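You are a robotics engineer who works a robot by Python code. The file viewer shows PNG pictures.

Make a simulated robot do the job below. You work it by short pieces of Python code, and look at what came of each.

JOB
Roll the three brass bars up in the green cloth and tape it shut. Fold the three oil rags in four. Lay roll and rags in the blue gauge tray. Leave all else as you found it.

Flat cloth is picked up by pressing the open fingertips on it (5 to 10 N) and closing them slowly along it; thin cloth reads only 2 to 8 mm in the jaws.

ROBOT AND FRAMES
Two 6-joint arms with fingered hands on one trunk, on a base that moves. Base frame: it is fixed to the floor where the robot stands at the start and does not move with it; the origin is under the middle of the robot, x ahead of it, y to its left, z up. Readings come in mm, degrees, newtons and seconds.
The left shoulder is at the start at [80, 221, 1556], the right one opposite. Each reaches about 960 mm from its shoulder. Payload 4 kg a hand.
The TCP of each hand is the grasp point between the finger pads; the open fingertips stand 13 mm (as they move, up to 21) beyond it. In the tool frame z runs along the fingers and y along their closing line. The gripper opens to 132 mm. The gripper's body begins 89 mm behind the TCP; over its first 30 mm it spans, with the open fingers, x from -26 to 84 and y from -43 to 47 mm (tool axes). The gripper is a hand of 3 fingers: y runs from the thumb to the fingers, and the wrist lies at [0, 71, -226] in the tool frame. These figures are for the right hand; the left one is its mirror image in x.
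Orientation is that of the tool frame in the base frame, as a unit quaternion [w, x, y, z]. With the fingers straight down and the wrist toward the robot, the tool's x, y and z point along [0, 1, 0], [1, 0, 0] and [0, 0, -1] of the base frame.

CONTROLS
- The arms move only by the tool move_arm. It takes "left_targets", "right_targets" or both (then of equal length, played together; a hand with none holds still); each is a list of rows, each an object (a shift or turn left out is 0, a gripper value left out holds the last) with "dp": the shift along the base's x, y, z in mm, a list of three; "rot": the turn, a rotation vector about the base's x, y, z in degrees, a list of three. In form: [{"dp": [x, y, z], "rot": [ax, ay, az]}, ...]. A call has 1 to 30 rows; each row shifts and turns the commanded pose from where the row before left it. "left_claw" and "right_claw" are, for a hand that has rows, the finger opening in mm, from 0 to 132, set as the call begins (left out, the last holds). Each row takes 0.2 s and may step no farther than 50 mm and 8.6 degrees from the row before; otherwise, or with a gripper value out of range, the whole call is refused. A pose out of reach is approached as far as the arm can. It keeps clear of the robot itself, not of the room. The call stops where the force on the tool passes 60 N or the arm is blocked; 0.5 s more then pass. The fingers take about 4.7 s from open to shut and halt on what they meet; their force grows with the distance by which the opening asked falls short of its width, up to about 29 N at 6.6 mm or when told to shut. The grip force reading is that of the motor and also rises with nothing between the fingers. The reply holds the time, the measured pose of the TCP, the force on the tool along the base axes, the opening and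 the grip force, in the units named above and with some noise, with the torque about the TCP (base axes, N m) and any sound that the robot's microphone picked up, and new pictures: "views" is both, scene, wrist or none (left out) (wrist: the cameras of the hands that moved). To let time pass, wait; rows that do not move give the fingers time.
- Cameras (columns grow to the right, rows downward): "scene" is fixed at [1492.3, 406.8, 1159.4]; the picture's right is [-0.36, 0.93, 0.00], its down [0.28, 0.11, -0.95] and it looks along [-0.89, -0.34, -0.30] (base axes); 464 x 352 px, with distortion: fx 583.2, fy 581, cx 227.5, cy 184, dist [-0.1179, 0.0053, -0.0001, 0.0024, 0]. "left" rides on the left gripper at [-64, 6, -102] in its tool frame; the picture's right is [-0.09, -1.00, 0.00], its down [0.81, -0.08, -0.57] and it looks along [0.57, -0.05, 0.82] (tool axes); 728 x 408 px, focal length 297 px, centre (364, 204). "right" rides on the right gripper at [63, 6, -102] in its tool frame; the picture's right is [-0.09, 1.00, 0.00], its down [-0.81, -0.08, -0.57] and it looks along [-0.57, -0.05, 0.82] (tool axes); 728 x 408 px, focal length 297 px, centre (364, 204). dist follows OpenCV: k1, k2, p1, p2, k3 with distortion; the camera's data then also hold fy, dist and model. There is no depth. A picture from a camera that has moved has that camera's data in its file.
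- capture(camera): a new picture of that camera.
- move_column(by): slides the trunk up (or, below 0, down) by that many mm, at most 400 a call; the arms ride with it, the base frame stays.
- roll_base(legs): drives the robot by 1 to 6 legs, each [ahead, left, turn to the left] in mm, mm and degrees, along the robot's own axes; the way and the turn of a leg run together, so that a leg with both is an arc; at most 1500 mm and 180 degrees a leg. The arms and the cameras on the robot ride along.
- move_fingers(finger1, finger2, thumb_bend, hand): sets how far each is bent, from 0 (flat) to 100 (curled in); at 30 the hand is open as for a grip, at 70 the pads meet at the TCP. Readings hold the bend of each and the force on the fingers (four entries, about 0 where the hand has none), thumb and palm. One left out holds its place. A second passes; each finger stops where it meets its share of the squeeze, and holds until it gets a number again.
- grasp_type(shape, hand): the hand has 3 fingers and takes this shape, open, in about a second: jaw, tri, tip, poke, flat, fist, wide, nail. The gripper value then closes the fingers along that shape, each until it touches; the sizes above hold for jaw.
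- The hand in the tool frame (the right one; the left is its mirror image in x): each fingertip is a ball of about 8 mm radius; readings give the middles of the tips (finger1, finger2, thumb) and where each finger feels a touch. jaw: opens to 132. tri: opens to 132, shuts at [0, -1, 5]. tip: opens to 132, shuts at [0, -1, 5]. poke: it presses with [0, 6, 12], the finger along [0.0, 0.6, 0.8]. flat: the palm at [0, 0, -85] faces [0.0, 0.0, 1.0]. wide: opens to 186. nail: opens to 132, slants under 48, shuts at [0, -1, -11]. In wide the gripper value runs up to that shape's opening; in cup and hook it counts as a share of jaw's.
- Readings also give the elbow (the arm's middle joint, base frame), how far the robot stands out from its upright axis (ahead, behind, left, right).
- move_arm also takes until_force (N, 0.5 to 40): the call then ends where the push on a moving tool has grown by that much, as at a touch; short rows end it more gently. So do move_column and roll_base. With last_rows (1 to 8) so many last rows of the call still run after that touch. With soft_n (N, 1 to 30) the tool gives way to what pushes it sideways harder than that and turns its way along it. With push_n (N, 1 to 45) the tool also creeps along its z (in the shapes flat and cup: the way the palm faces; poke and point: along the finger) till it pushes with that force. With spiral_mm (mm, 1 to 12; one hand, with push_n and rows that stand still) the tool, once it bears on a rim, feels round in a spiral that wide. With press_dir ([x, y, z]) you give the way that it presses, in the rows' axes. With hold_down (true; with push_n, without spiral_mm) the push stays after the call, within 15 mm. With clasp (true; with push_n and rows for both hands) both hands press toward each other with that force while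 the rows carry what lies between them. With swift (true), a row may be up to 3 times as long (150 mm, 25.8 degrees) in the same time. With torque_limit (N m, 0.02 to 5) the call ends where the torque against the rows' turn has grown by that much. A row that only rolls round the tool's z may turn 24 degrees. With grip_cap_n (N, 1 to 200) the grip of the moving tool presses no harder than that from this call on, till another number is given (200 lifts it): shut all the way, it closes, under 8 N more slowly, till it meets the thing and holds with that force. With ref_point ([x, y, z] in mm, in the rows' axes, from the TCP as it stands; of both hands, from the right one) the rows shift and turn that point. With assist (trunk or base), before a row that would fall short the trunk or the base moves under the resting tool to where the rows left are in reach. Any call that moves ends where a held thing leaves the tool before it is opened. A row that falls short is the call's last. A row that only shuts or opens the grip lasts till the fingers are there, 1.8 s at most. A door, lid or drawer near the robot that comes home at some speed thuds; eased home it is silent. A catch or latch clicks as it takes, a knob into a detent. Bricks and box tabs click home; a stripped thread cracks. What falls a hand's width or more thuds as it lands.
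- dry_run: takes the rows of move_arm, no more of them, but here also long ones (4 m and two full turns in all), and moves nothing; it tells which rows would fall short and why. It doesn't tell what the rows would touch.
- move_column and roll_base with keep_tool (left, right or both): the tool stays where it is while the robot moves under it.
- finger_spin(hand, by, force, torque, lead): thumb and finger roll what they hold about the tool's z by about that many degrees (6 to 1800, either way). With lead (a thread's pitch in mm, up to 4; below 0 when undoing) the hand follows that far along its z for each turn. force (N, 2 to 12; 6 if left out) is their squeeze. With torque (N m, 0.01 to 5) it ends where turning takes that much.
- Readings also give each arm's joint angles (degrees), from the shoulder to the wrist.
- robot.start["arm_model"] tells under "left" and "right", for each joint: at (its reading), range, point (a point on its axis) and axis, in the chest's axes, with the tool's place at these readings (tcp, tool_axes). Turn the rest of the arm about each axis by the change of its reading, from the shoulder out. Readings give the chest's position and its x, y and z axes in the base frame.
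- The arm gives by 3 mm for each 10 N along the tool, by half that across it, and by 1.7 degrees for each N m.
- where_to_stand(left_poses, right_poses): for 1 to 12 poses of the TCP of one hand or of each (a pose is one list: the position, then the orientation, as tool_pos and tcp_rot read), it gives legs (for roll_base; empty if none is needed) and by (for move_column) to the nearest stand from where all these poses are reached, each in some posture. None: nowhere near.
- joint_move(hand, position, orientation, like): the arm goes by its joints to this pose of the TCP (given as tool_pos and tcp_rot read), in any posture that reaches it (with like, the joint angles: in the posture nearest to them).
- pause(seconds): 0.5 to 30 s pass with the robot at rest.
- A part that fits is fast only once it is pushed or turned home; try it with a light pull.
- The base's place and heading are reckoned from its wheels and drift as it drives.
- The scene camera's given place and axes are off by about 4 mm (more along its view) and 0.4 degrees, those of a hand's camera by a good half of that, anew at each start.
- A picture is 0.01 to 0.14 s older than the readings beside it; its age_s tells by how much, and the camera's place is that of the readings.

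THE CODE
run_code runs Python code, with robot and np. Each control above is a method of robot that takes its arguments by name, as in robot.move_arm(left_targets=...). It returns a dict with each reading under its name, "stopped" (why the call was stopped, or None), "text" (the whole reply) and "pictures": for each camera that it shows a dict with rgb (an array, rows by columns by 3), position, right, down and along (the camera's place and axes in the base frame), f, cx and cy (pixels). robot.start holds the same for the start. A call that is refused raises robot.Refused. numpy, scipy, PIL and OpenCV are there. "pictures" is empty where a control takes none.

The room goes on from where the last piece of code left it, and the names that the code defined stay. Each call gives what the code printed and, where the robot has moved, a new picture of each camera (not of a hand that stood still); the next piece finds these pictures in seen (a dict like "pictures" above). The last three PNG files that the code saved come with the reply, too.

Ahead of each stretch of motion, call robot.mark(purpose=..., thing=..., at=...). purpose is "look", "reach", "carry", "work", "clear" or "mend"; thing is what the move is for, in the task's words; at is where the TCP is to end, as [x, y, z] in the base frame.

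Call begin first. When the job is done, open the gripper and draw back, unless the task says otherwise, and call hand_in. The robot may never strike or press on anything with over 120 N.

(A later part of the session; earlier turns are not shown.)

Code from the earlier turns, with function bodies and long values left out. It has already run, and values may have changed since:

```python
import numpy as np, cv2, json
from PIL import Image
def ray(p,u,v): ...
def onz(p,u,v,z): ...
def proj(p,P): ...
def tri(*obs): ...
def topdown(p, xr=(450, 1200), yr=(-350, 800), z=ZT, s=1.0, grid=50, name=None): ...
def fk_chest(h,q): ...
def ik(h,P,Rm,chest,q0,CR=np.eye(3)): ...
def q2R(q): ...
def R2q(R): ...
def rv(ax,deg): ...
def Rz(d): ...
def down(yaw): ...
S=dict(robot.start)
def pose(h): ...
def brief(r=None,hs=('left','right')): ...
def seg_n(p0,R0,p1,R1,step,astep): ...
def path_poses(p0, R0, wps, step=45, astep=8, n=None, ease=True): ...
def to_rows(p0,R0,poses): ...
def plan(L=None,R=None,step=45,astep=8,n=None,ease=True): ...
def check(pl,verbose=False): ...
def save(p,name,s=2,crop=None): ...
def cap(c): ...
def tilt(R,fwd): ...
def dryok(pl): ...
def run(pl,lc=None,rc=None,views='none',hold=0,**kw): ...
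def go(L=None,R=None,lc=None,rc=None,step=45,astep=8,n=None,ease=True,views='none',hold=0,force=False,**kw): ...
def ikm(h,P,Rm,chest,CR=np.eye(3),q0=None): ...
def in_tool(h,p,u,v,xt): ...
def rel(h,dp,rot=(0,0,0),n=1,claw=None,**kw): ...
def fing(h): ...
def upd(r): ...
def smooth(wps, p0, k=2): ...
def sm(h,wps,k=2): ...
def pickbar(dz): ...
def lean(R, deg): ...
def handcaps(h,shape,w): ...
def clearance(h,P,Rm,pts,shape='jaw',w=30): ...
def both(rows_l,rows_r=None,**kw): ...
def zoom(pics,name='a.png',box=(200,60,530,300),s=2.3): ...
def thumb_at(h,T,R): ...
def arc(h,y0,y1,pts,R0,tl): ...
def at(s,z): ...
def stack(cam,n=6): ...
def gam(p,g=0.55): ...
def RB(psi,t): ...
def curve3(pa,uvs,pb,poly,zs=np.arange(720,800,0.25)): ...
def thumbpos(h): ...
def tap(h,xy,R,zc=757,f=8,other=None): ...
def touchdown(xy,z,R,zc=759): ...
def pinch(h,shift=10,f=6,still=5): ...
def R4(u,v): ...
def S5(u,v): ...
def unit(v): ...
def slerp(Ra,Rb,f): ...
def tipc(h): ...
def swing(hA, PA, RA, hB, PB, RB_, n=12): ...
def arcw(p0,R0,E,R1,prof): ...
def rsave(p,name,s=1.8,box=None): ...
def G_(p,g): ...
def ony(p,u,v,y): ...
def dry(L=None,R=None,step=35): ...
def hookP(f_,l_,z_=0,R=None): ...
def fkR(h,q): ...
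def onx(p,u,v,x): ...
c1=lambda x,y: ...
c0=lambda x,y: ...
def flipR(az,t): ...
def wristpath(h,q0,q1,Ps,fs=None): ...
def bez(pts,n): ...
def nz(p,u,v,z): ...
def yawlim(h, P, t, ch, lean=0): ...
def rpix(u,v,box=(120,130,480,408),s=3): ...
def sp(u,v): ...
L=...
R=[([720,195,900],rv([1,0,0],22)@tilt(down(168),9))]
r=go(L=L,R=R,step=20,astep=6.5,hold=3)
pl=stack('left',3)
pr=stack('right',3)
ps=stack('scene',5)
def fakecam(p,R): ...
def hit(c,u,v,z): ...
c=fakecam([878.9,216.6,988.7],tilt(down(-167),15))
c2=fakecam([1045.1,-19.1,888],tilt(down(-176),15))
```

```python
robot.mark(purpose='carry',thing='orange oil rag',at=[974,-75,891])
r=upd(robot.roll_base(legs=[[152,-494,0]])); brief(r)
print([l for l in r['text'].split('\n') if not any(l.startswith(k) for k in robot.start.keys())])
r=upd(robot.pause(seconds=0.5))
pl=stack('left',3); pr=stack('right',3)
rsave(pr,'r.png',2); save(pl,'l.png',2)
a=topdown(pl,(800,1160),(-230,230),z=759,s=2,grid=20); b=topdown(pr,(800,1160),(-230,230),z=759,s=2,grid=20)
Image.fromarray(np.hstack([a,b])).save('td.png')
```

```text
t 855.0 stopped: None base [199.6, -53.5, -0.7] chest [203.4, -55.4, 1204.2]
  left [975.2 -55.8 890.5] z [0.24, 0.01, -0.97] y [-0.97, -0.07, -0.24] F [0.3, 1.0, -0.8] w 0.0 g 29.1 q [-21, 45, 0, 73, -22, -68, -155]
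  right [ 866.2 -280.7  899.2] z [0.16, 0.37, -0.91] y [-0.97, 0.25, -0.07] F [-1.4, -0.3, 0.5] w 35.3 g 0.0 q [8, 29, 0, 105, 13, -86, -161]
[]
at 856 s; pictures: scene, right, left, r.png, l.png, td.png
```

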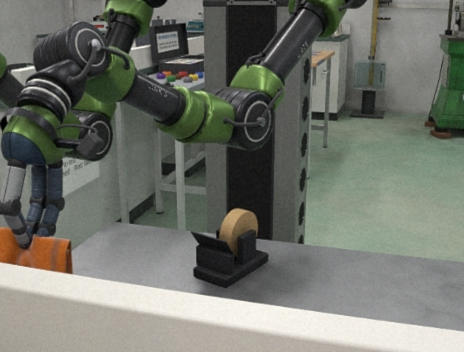

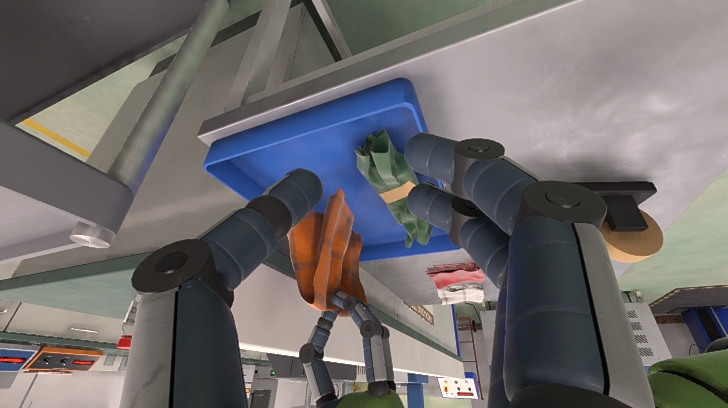

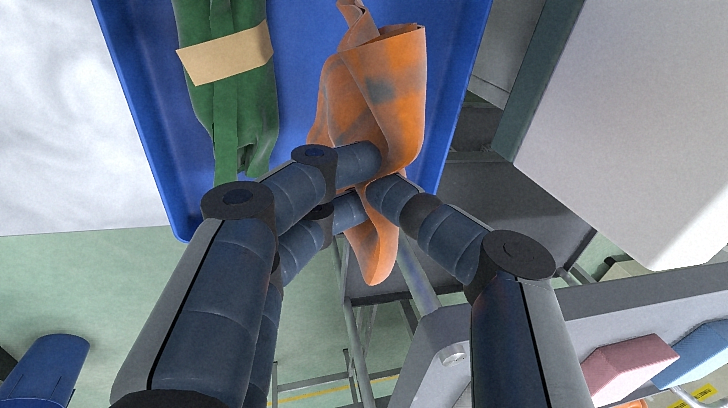

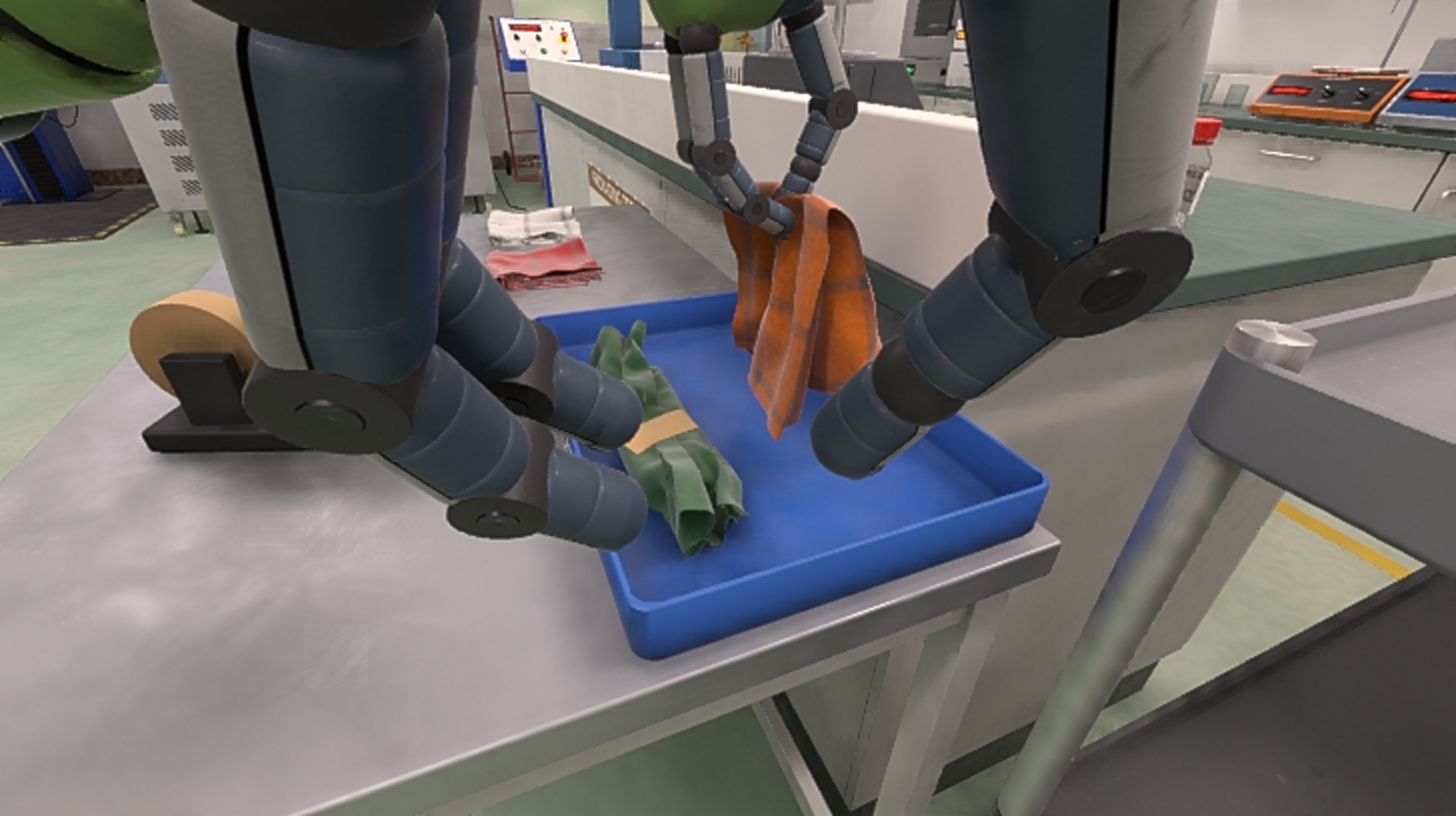

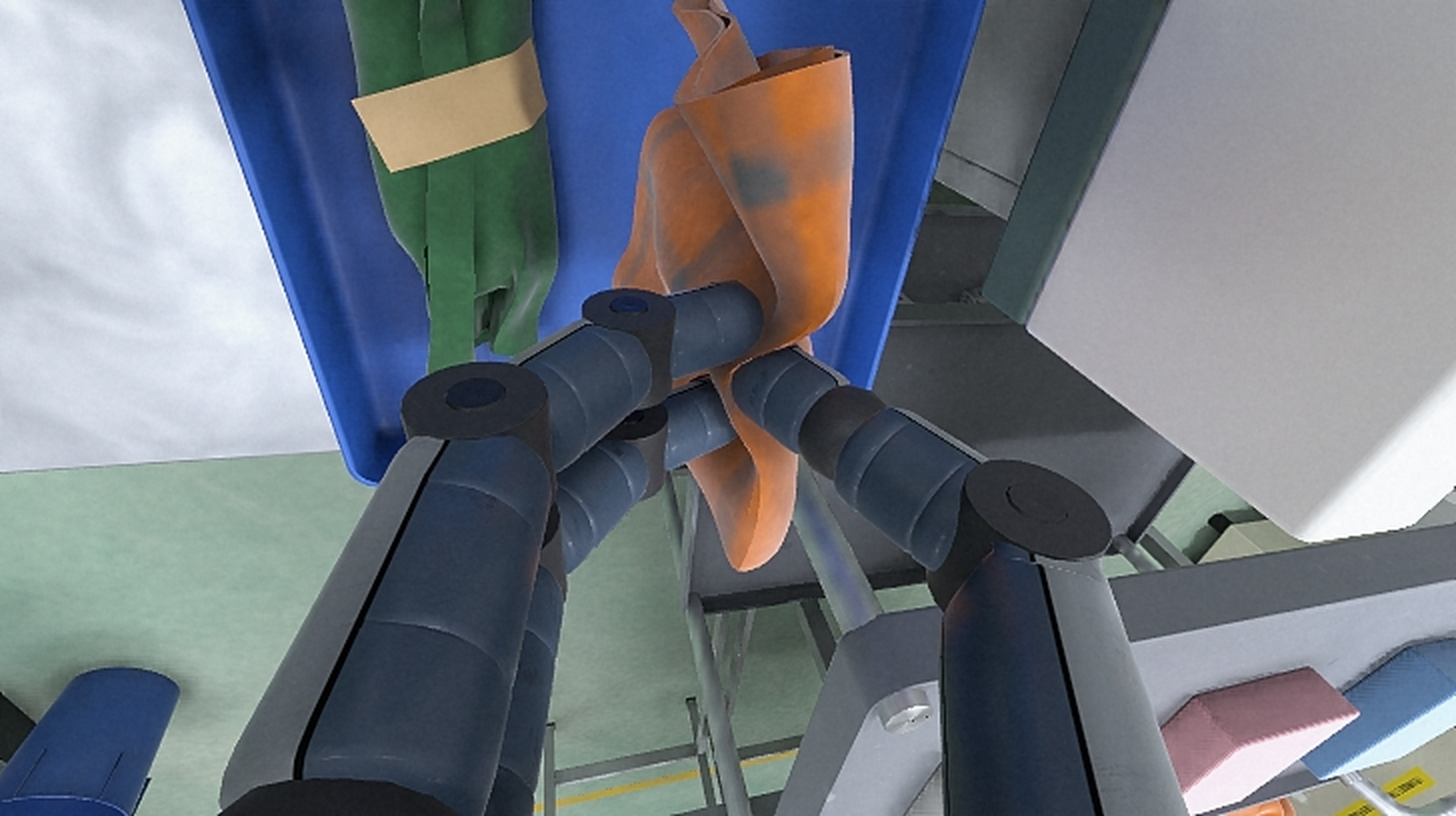

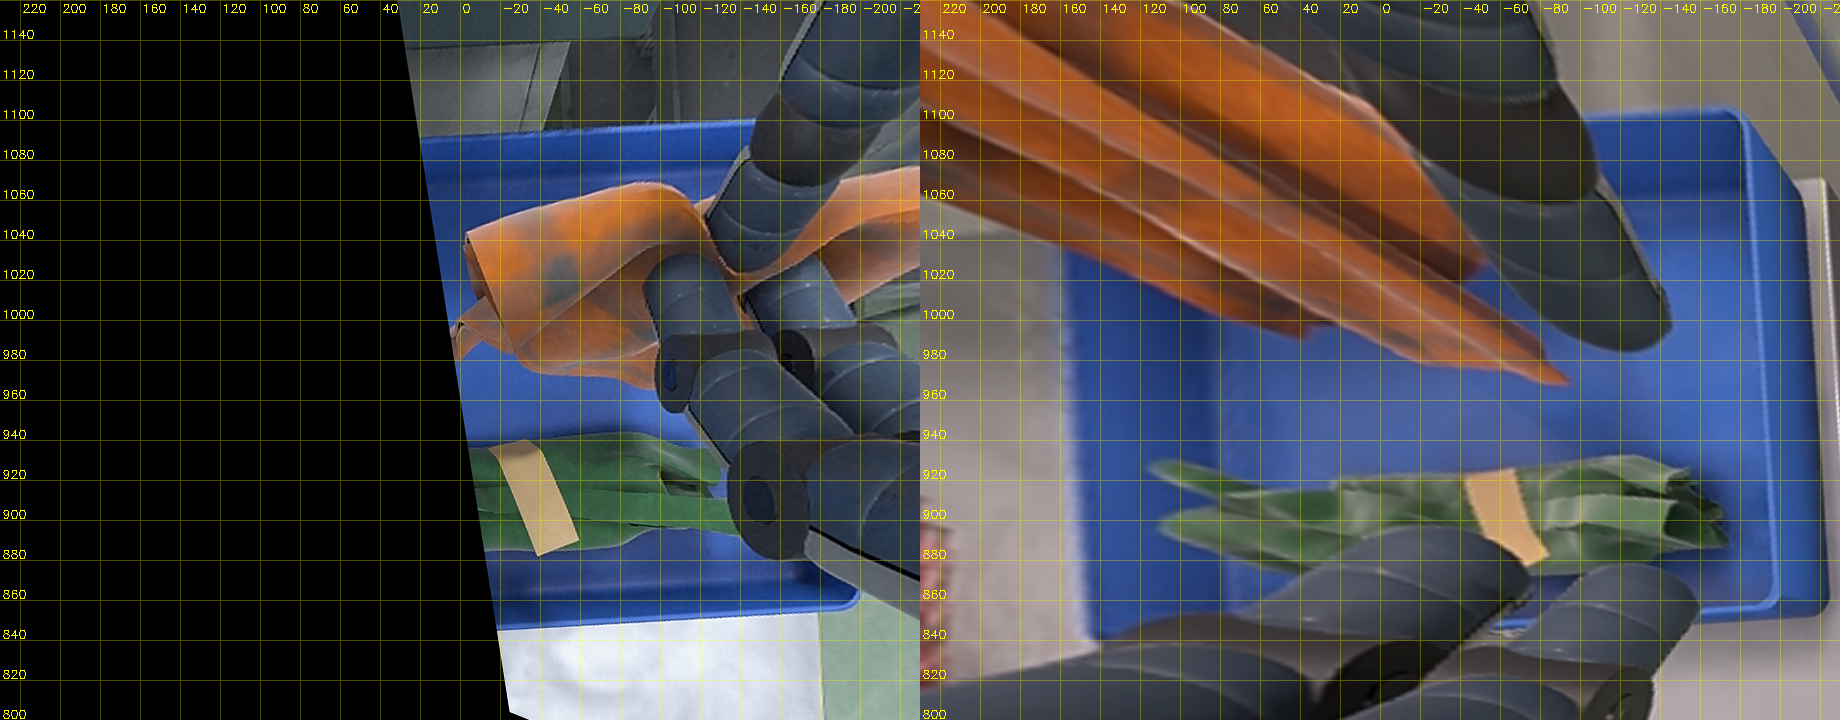

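```python
ch=np.array(S['chest position']); CR=np.array(S['chest axes']).T
def clear(h,P,R_,ch=ch):
    q,e=ik(h,np.array(P,float),R_,ch,S[h+'_joint angles'],CR); _,_,pts=fk_chest(h,q); pts=[ch+CR@np.array(p) for p in pts]
    E,W=pts[3],pts[5]; T=np.array([645,82,795.]); t=np.clip((T-E)@(W-E)/((W-E)@(W-E)),0,1); d=np.linalg.norm(E+t*(W-E)-T)-37
    return round(e),q.round().astype(int).tolist(),E.round(),W.round(),round(d)
for P,t in [((1050,-100,875),20),((1060,-102,850),24),((1068,-102,845),28),((1040,-104,822),24),((1000,-107,792),22),((958,-110,756),18)]:
    print(P,t,clear('left',P,tilt(down(-176),t)))
```

```text
(1050, -100, 875) 20 (0, [-23, 58, 0, 42, -31, -48, -142], array([ 591.,   31., 1040.]), array([ 907., -105., 1063.]), 218)
(1060, -102, 850) 24 (0, [-23, 57, 0, 38, -38, -40, -135], array([ 589.,   31., 1035.]), array([ 904., -107., 1027.]), 212)
(1068, -102, 845) 28 (0, [-23, 56, 0, 37, -44, -36, -129], array([ 585.,   31., 1028.]), array([ 900., -107., 1011.]), 205)
(1040, -104, 822) 24 (0, [-24, 52, 0, 44, -39, -41, -134], array([ 571.,   33., 1004.]), array([ 884., -109.,  999.]), 184)
(1000, -107, 792) 22 (0, [-25, 45, 0, 54, -36, -46, -136], array([541.,  38., 964.]), array([ 850., -112.,  975.]), 154)
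(958, -110, 756) 18 (0, [-27, 39, 0, 59, -34, -50, -137], array([516.,  43., 937.]), array([ 821., -115.,  949.]), 136)
at 856 s; pictures: none, as the robot has not moved
```

```python
robot.mark(purpose='carry',thing='orange oil rag',at=[962,-109,755])
L=[([1020,-88,892],tilt(down(-176),17)),([1046,-100,872],tilt(down(-176),20)),([1058,-102,846],tilt(down(-176),23))]
R=[([905,-300,885],rv([1,0,0],20)@tilt(down(166),12))]
print(dry(L,R))
r=go(L=L,R=R,rc=90,step=14,hold=2); brief(r)
pl=stack('left',3); pr=stack('right',3)
rsave(pr,'r.png',4,(130,130,430,380)); save(pl,'l.png',2)
```

```text
(5, [])
  >> ['left_mean force: [0.49, 1.07, -0.46]', 'right_mean force: [-1.16, -0.24, 0.01]']
t 859.0 stopped: None base [199.6, -53.5, -0.7] chest [203.5, -55.0, 1204.2]
  left [1058.3 -102.4  846.2] z [0.39, -0.0, -0.92] y [-0.92, -0.07, -0.39] F [0.2, 1.1, -0.5] w 0.0 g 29.2 q [-23, 56, 0, 40, -36, -42, -137]
  right [ 904.5 -300.1  884.9] z [0.2, 0.33, -0.92] y [-0.95, 0.29, -0.11] F [-1.1, -0.1, -0.1] w 90.2 g 0.0 q [8, 31, 0, 98, 11, -79, -162]
at 859 s; pictures: scene, right, left, r.png, l.png
```

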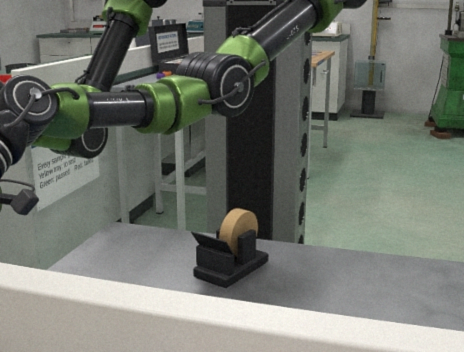

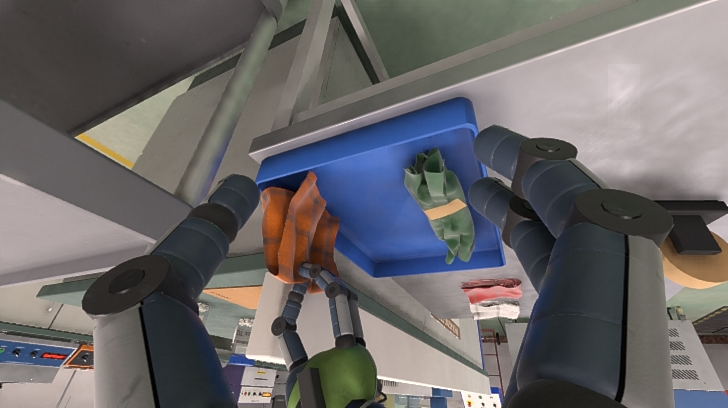

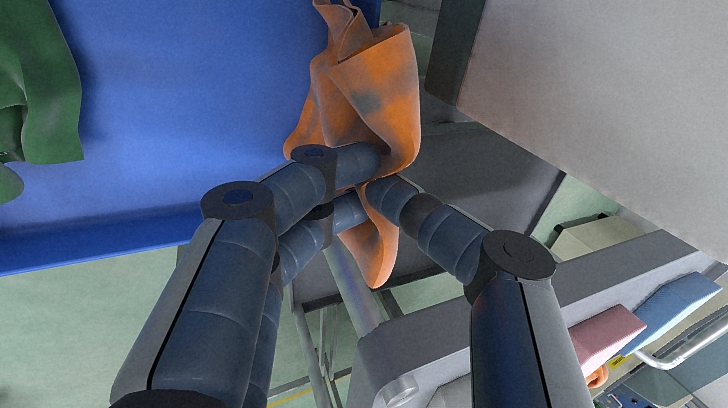

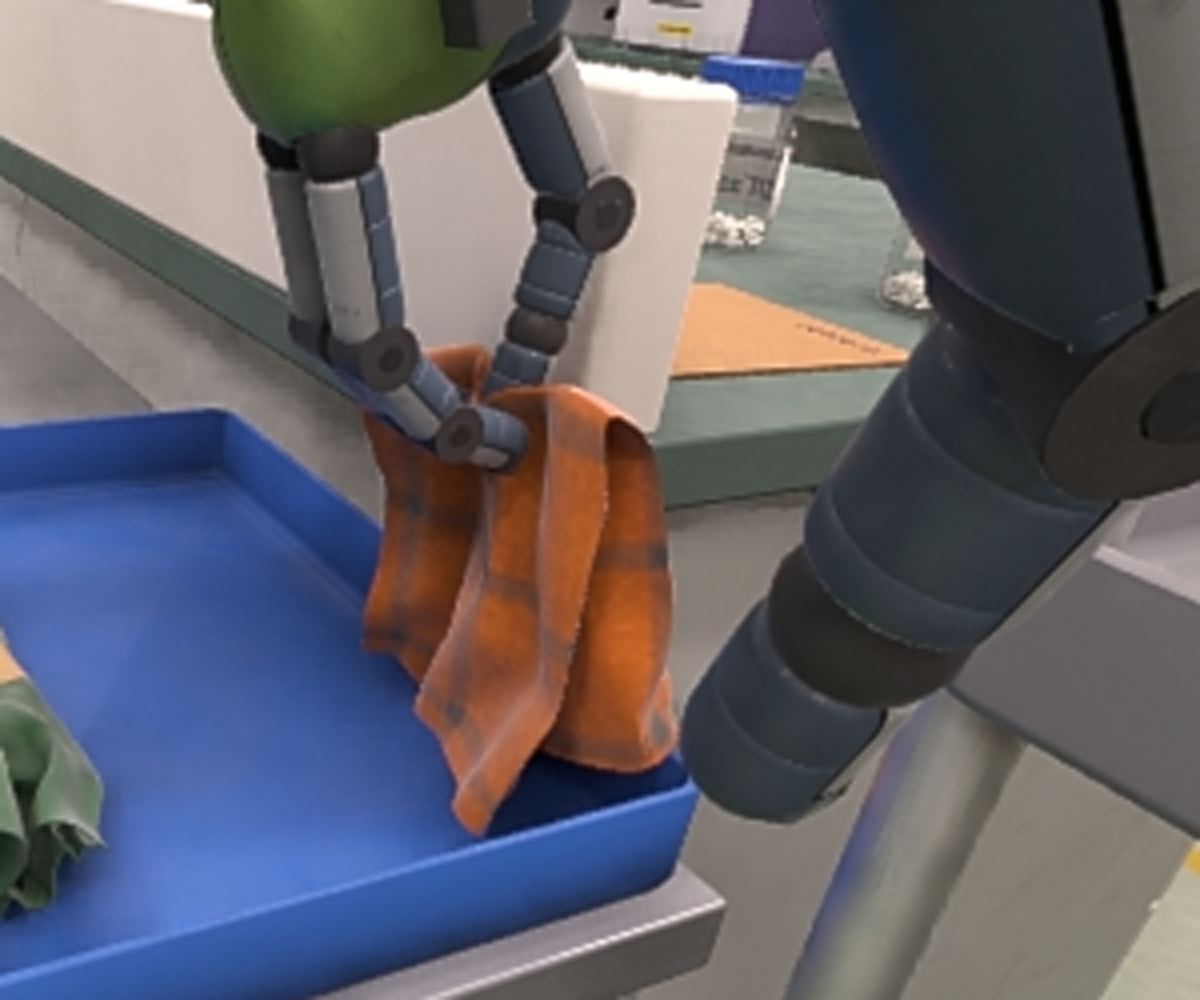

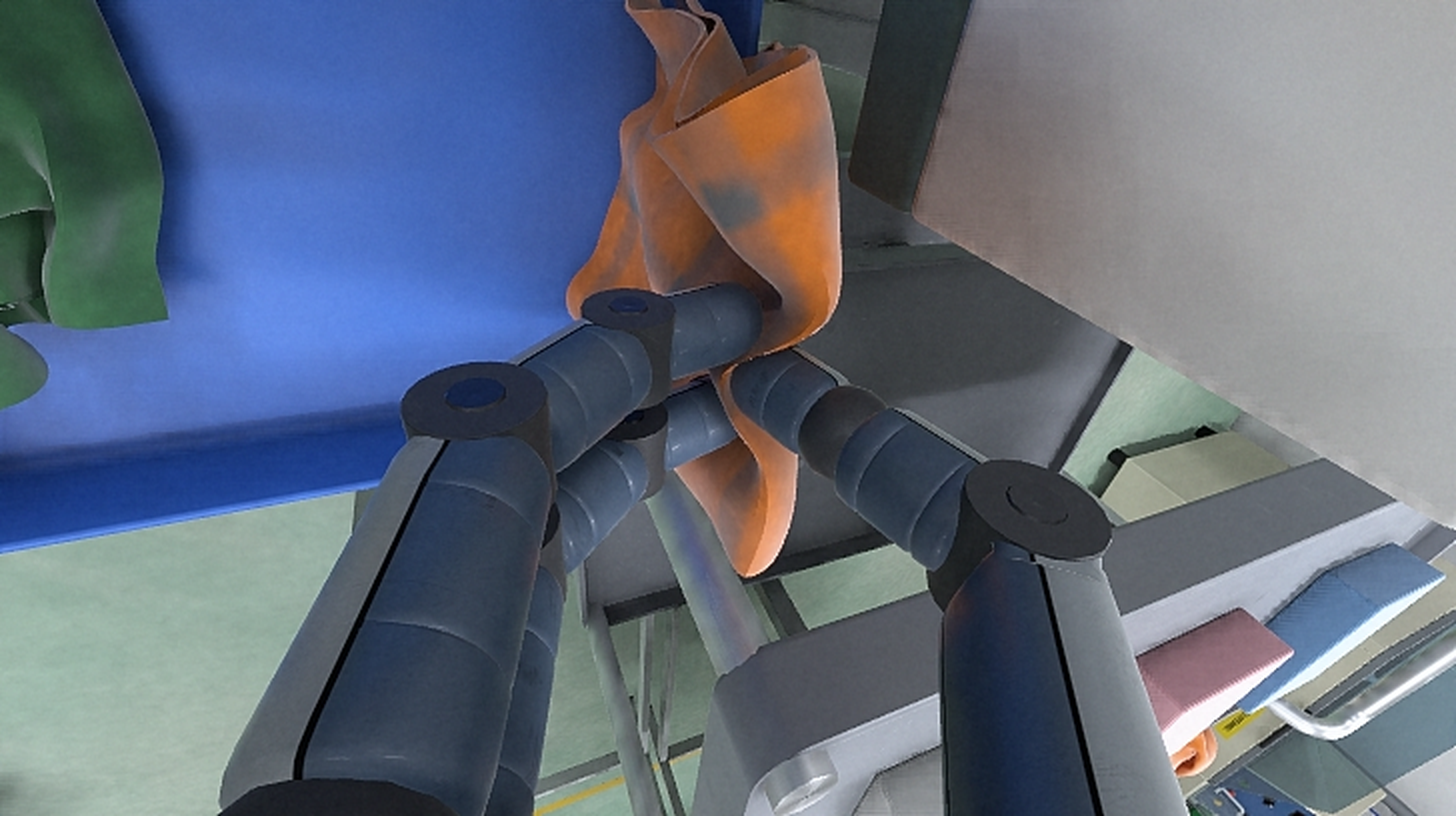

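```python
L=[([1050,-102,824],tilt(down(-176),24)),([1023,-104,799],tilt(down(-176),24)),([992,-106,775],tilt(down(-176),23)),([964,-108,754],tilt(down(-176),21))]
r=go(L=L,step=12,hold=2); brief(r,['left'])
pl=stack('left',3); pr=stack('right',3)
rsave(pr,'r.png',5,(240,80,480,300)); save(pl,'l.png',2)
```

```text
>> ['left_mean force: [0.59, 1.19, -0.45]', 'right_mean force: [-1.12, -0.15, -0.09]']
t 862.1 stopped: None base [199.6, -53.5, -0.7] chest [203.1, -55.0, 1204.2]
  left [ 963.8 -107.4  754.5] z [0.36, -0.0, -0.93] y [-0.93, -0.07, -0.36] F [0.7, 1.1, -0.5] w 0.0 g 29.2 q [-27, 37, 0, 61, -37, -48, -135]
at 862 s; pictures: scene, left, r.png, l.png
```

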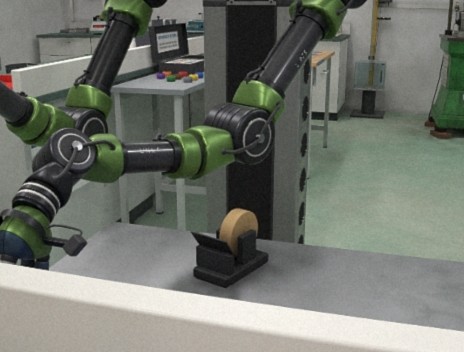

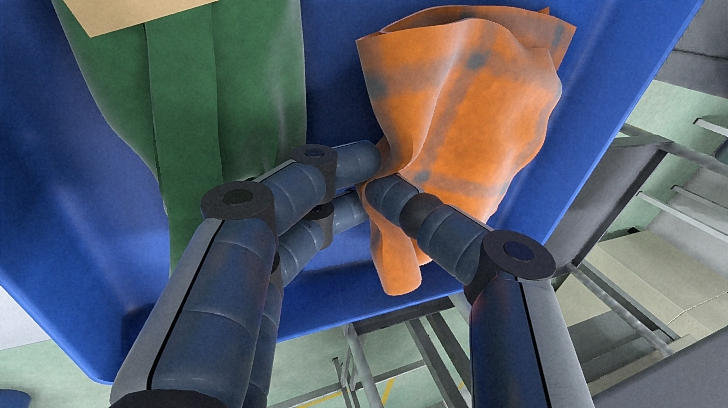

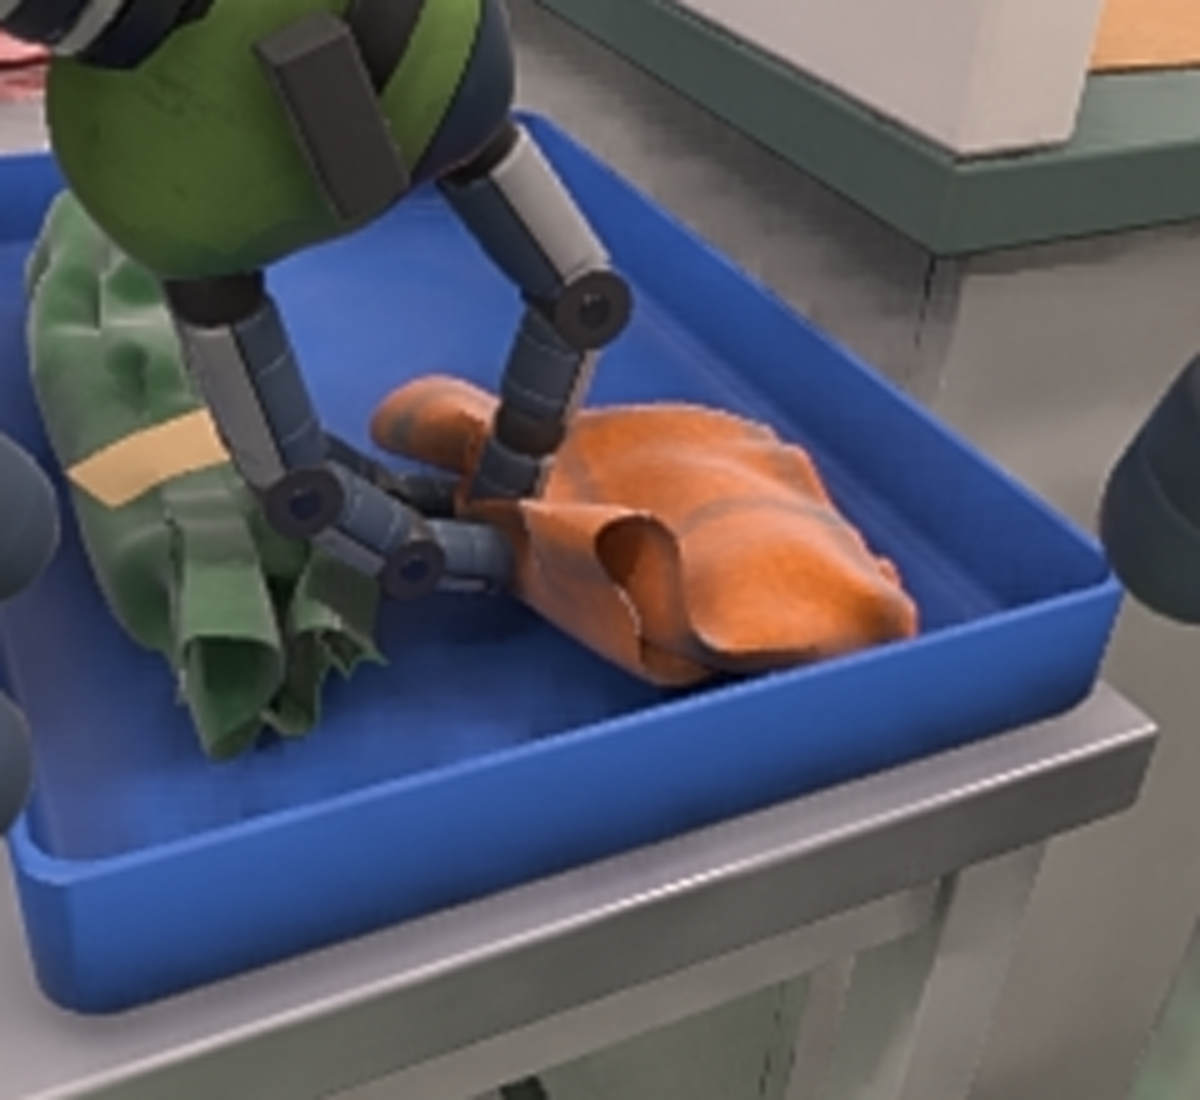

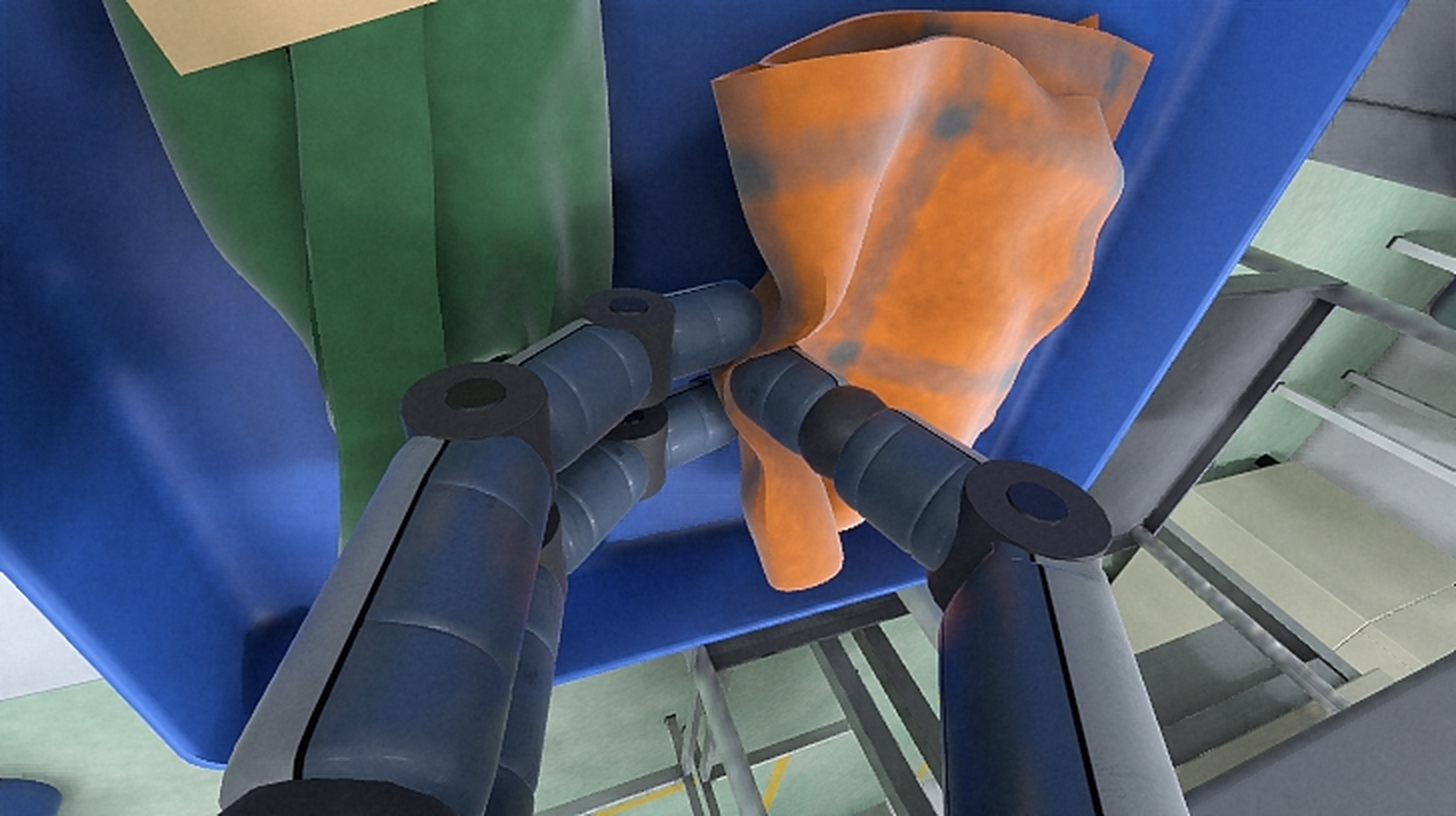

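```python
robot.mark(purpose='clear',thing='orange oil rag',at=[935,-108,800])
r=rel('left',[4,0,2],rot=(0,6,0),n=4,claw=32)
L=[([957,-110,762],tilt(down(-176),4)),([942,-113,768],tilt(down(-176),-6)),([931,-114,776],tilt(down(-176),-8)),([935,-105,808],tilt(down(-176),-2))]
r=go(L=L,step=10,astep=5,hold=2); brief(r,['left'])
pl=stack('left',3); pr=stack('right',3)
rsave(pr,'r.png',5,(240,80,480,300)); save(pl,'l.png',2)
```

```text
>> ['left_mean force: [0.02, 0.38, -0.05]', 'right_mean force: [-1.13, -0.17, -0.11]']
t 866.0 stopped: None base [199.6, -53.5, -0.7] chest [203.3, -55.0, 1204.2]
  left [ 935.1 -104.6  807.9] z [-0.04, 0.0, -1.0] y [-1.0, -0.07, 0.04] F [0.1, 0.2, -0.3] w 32.6 g 0.0 q [-24, 49, 0, 55, -19, -71, -150]
at 866 s; pictures: scene, left, r.png, l.png
```

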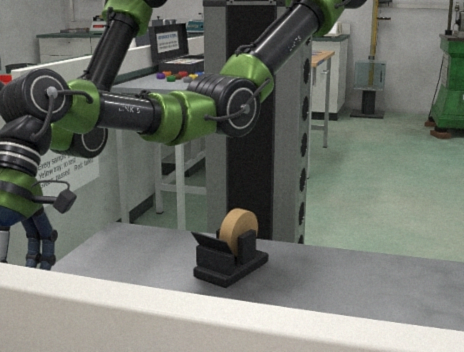

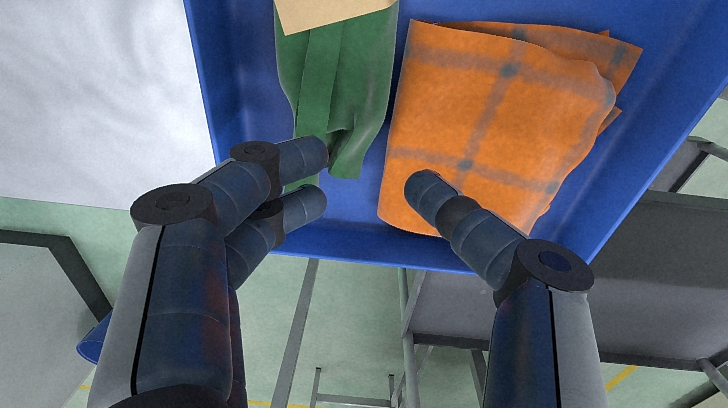

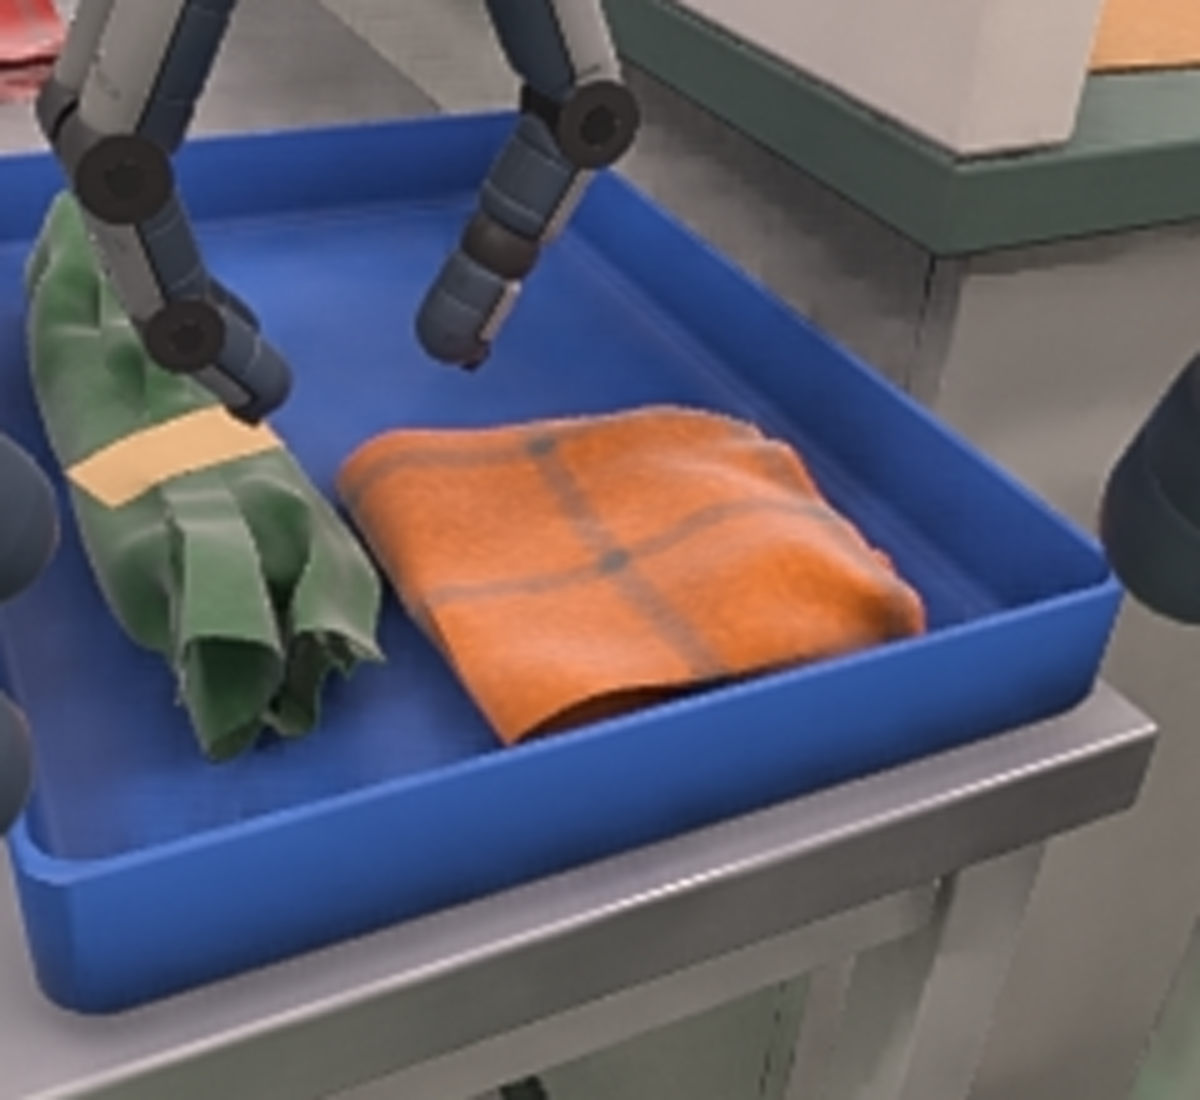

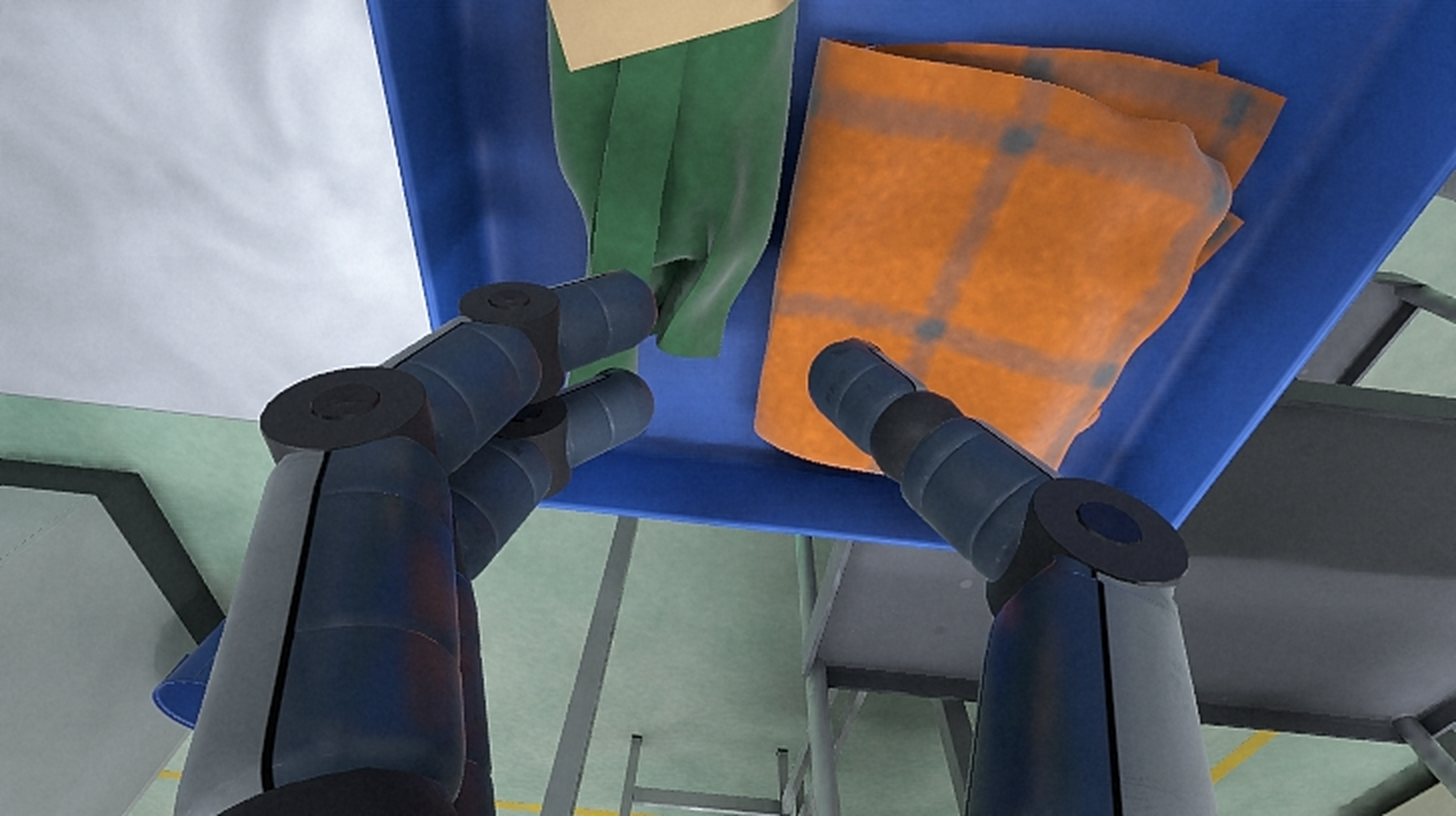

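```python
print(pose('left'), pose('right'))
ps=stack('scene',3)
save(ps,'s.png',2)
```

```text
(array([ 935.1, -104.6,  807.9]), array([[ 0.1, -1. , -0. ],
       [-1. , -0.1,  0. ],
       [-0. ,  0. , -1. ]])) (array([ 904.5, -300.1,  884.9]), array([[-0.2, -1. ,  0.2],
       [-0.9,  0.3,  0.3],
       [-0.4, -0.1, -0.9]]))
at 866 s; pictures: s.png
```

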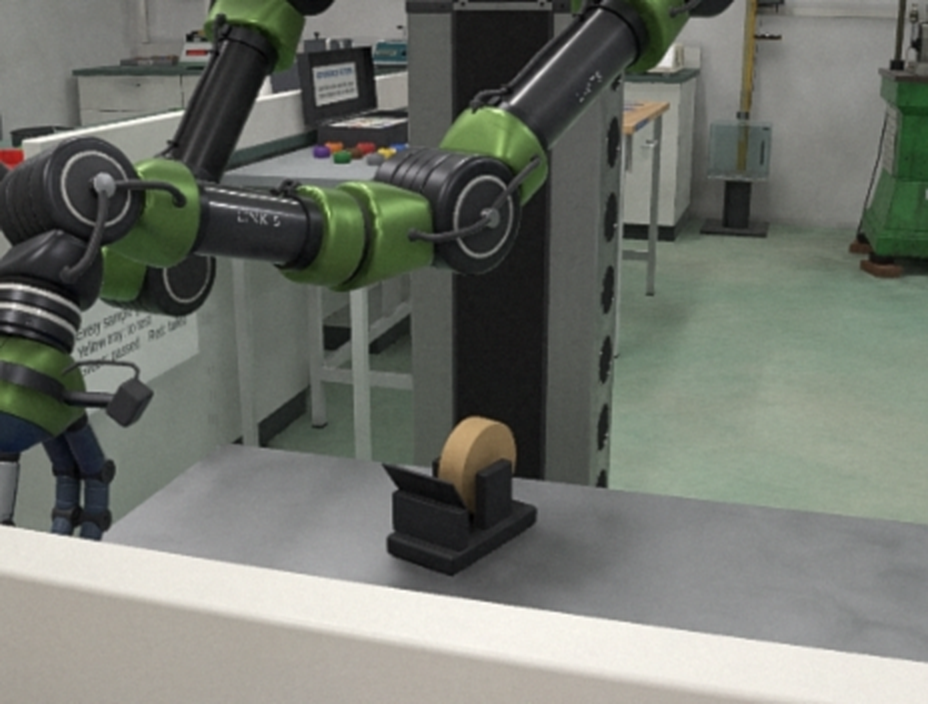

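```python
pr=stack('right',3); pl_=stack('left',3)
rsave(pr,'r.png',2); rsave(pl_,'l.png',2)
brief()
```

```text
t 866.0 stopped: None base [199.6, -53.5, -0.7] chest [203.3, -55.0, 1204.2]
  left [ 935.1 -104.6  807.9] z [-0.04, 0.0, -1.0] y [-1.0, -0.07, 0.04] F [0.1, 0.2, -0.3] w 32.6 g 0.0 q [-24, 49, 0, 55, -19, -71, -150]
  right [ 904.5 -300.1  884.9] z [0.2, 0.33, -0.92] y [-0.95, 0.29, -0.11] F [-1.1, -0.3, -0.1] w 90.2 g 0.2 q [8, 31, 0, 98, 11, -79, -162]
at 866 s; pictures: r.png, l.png
```

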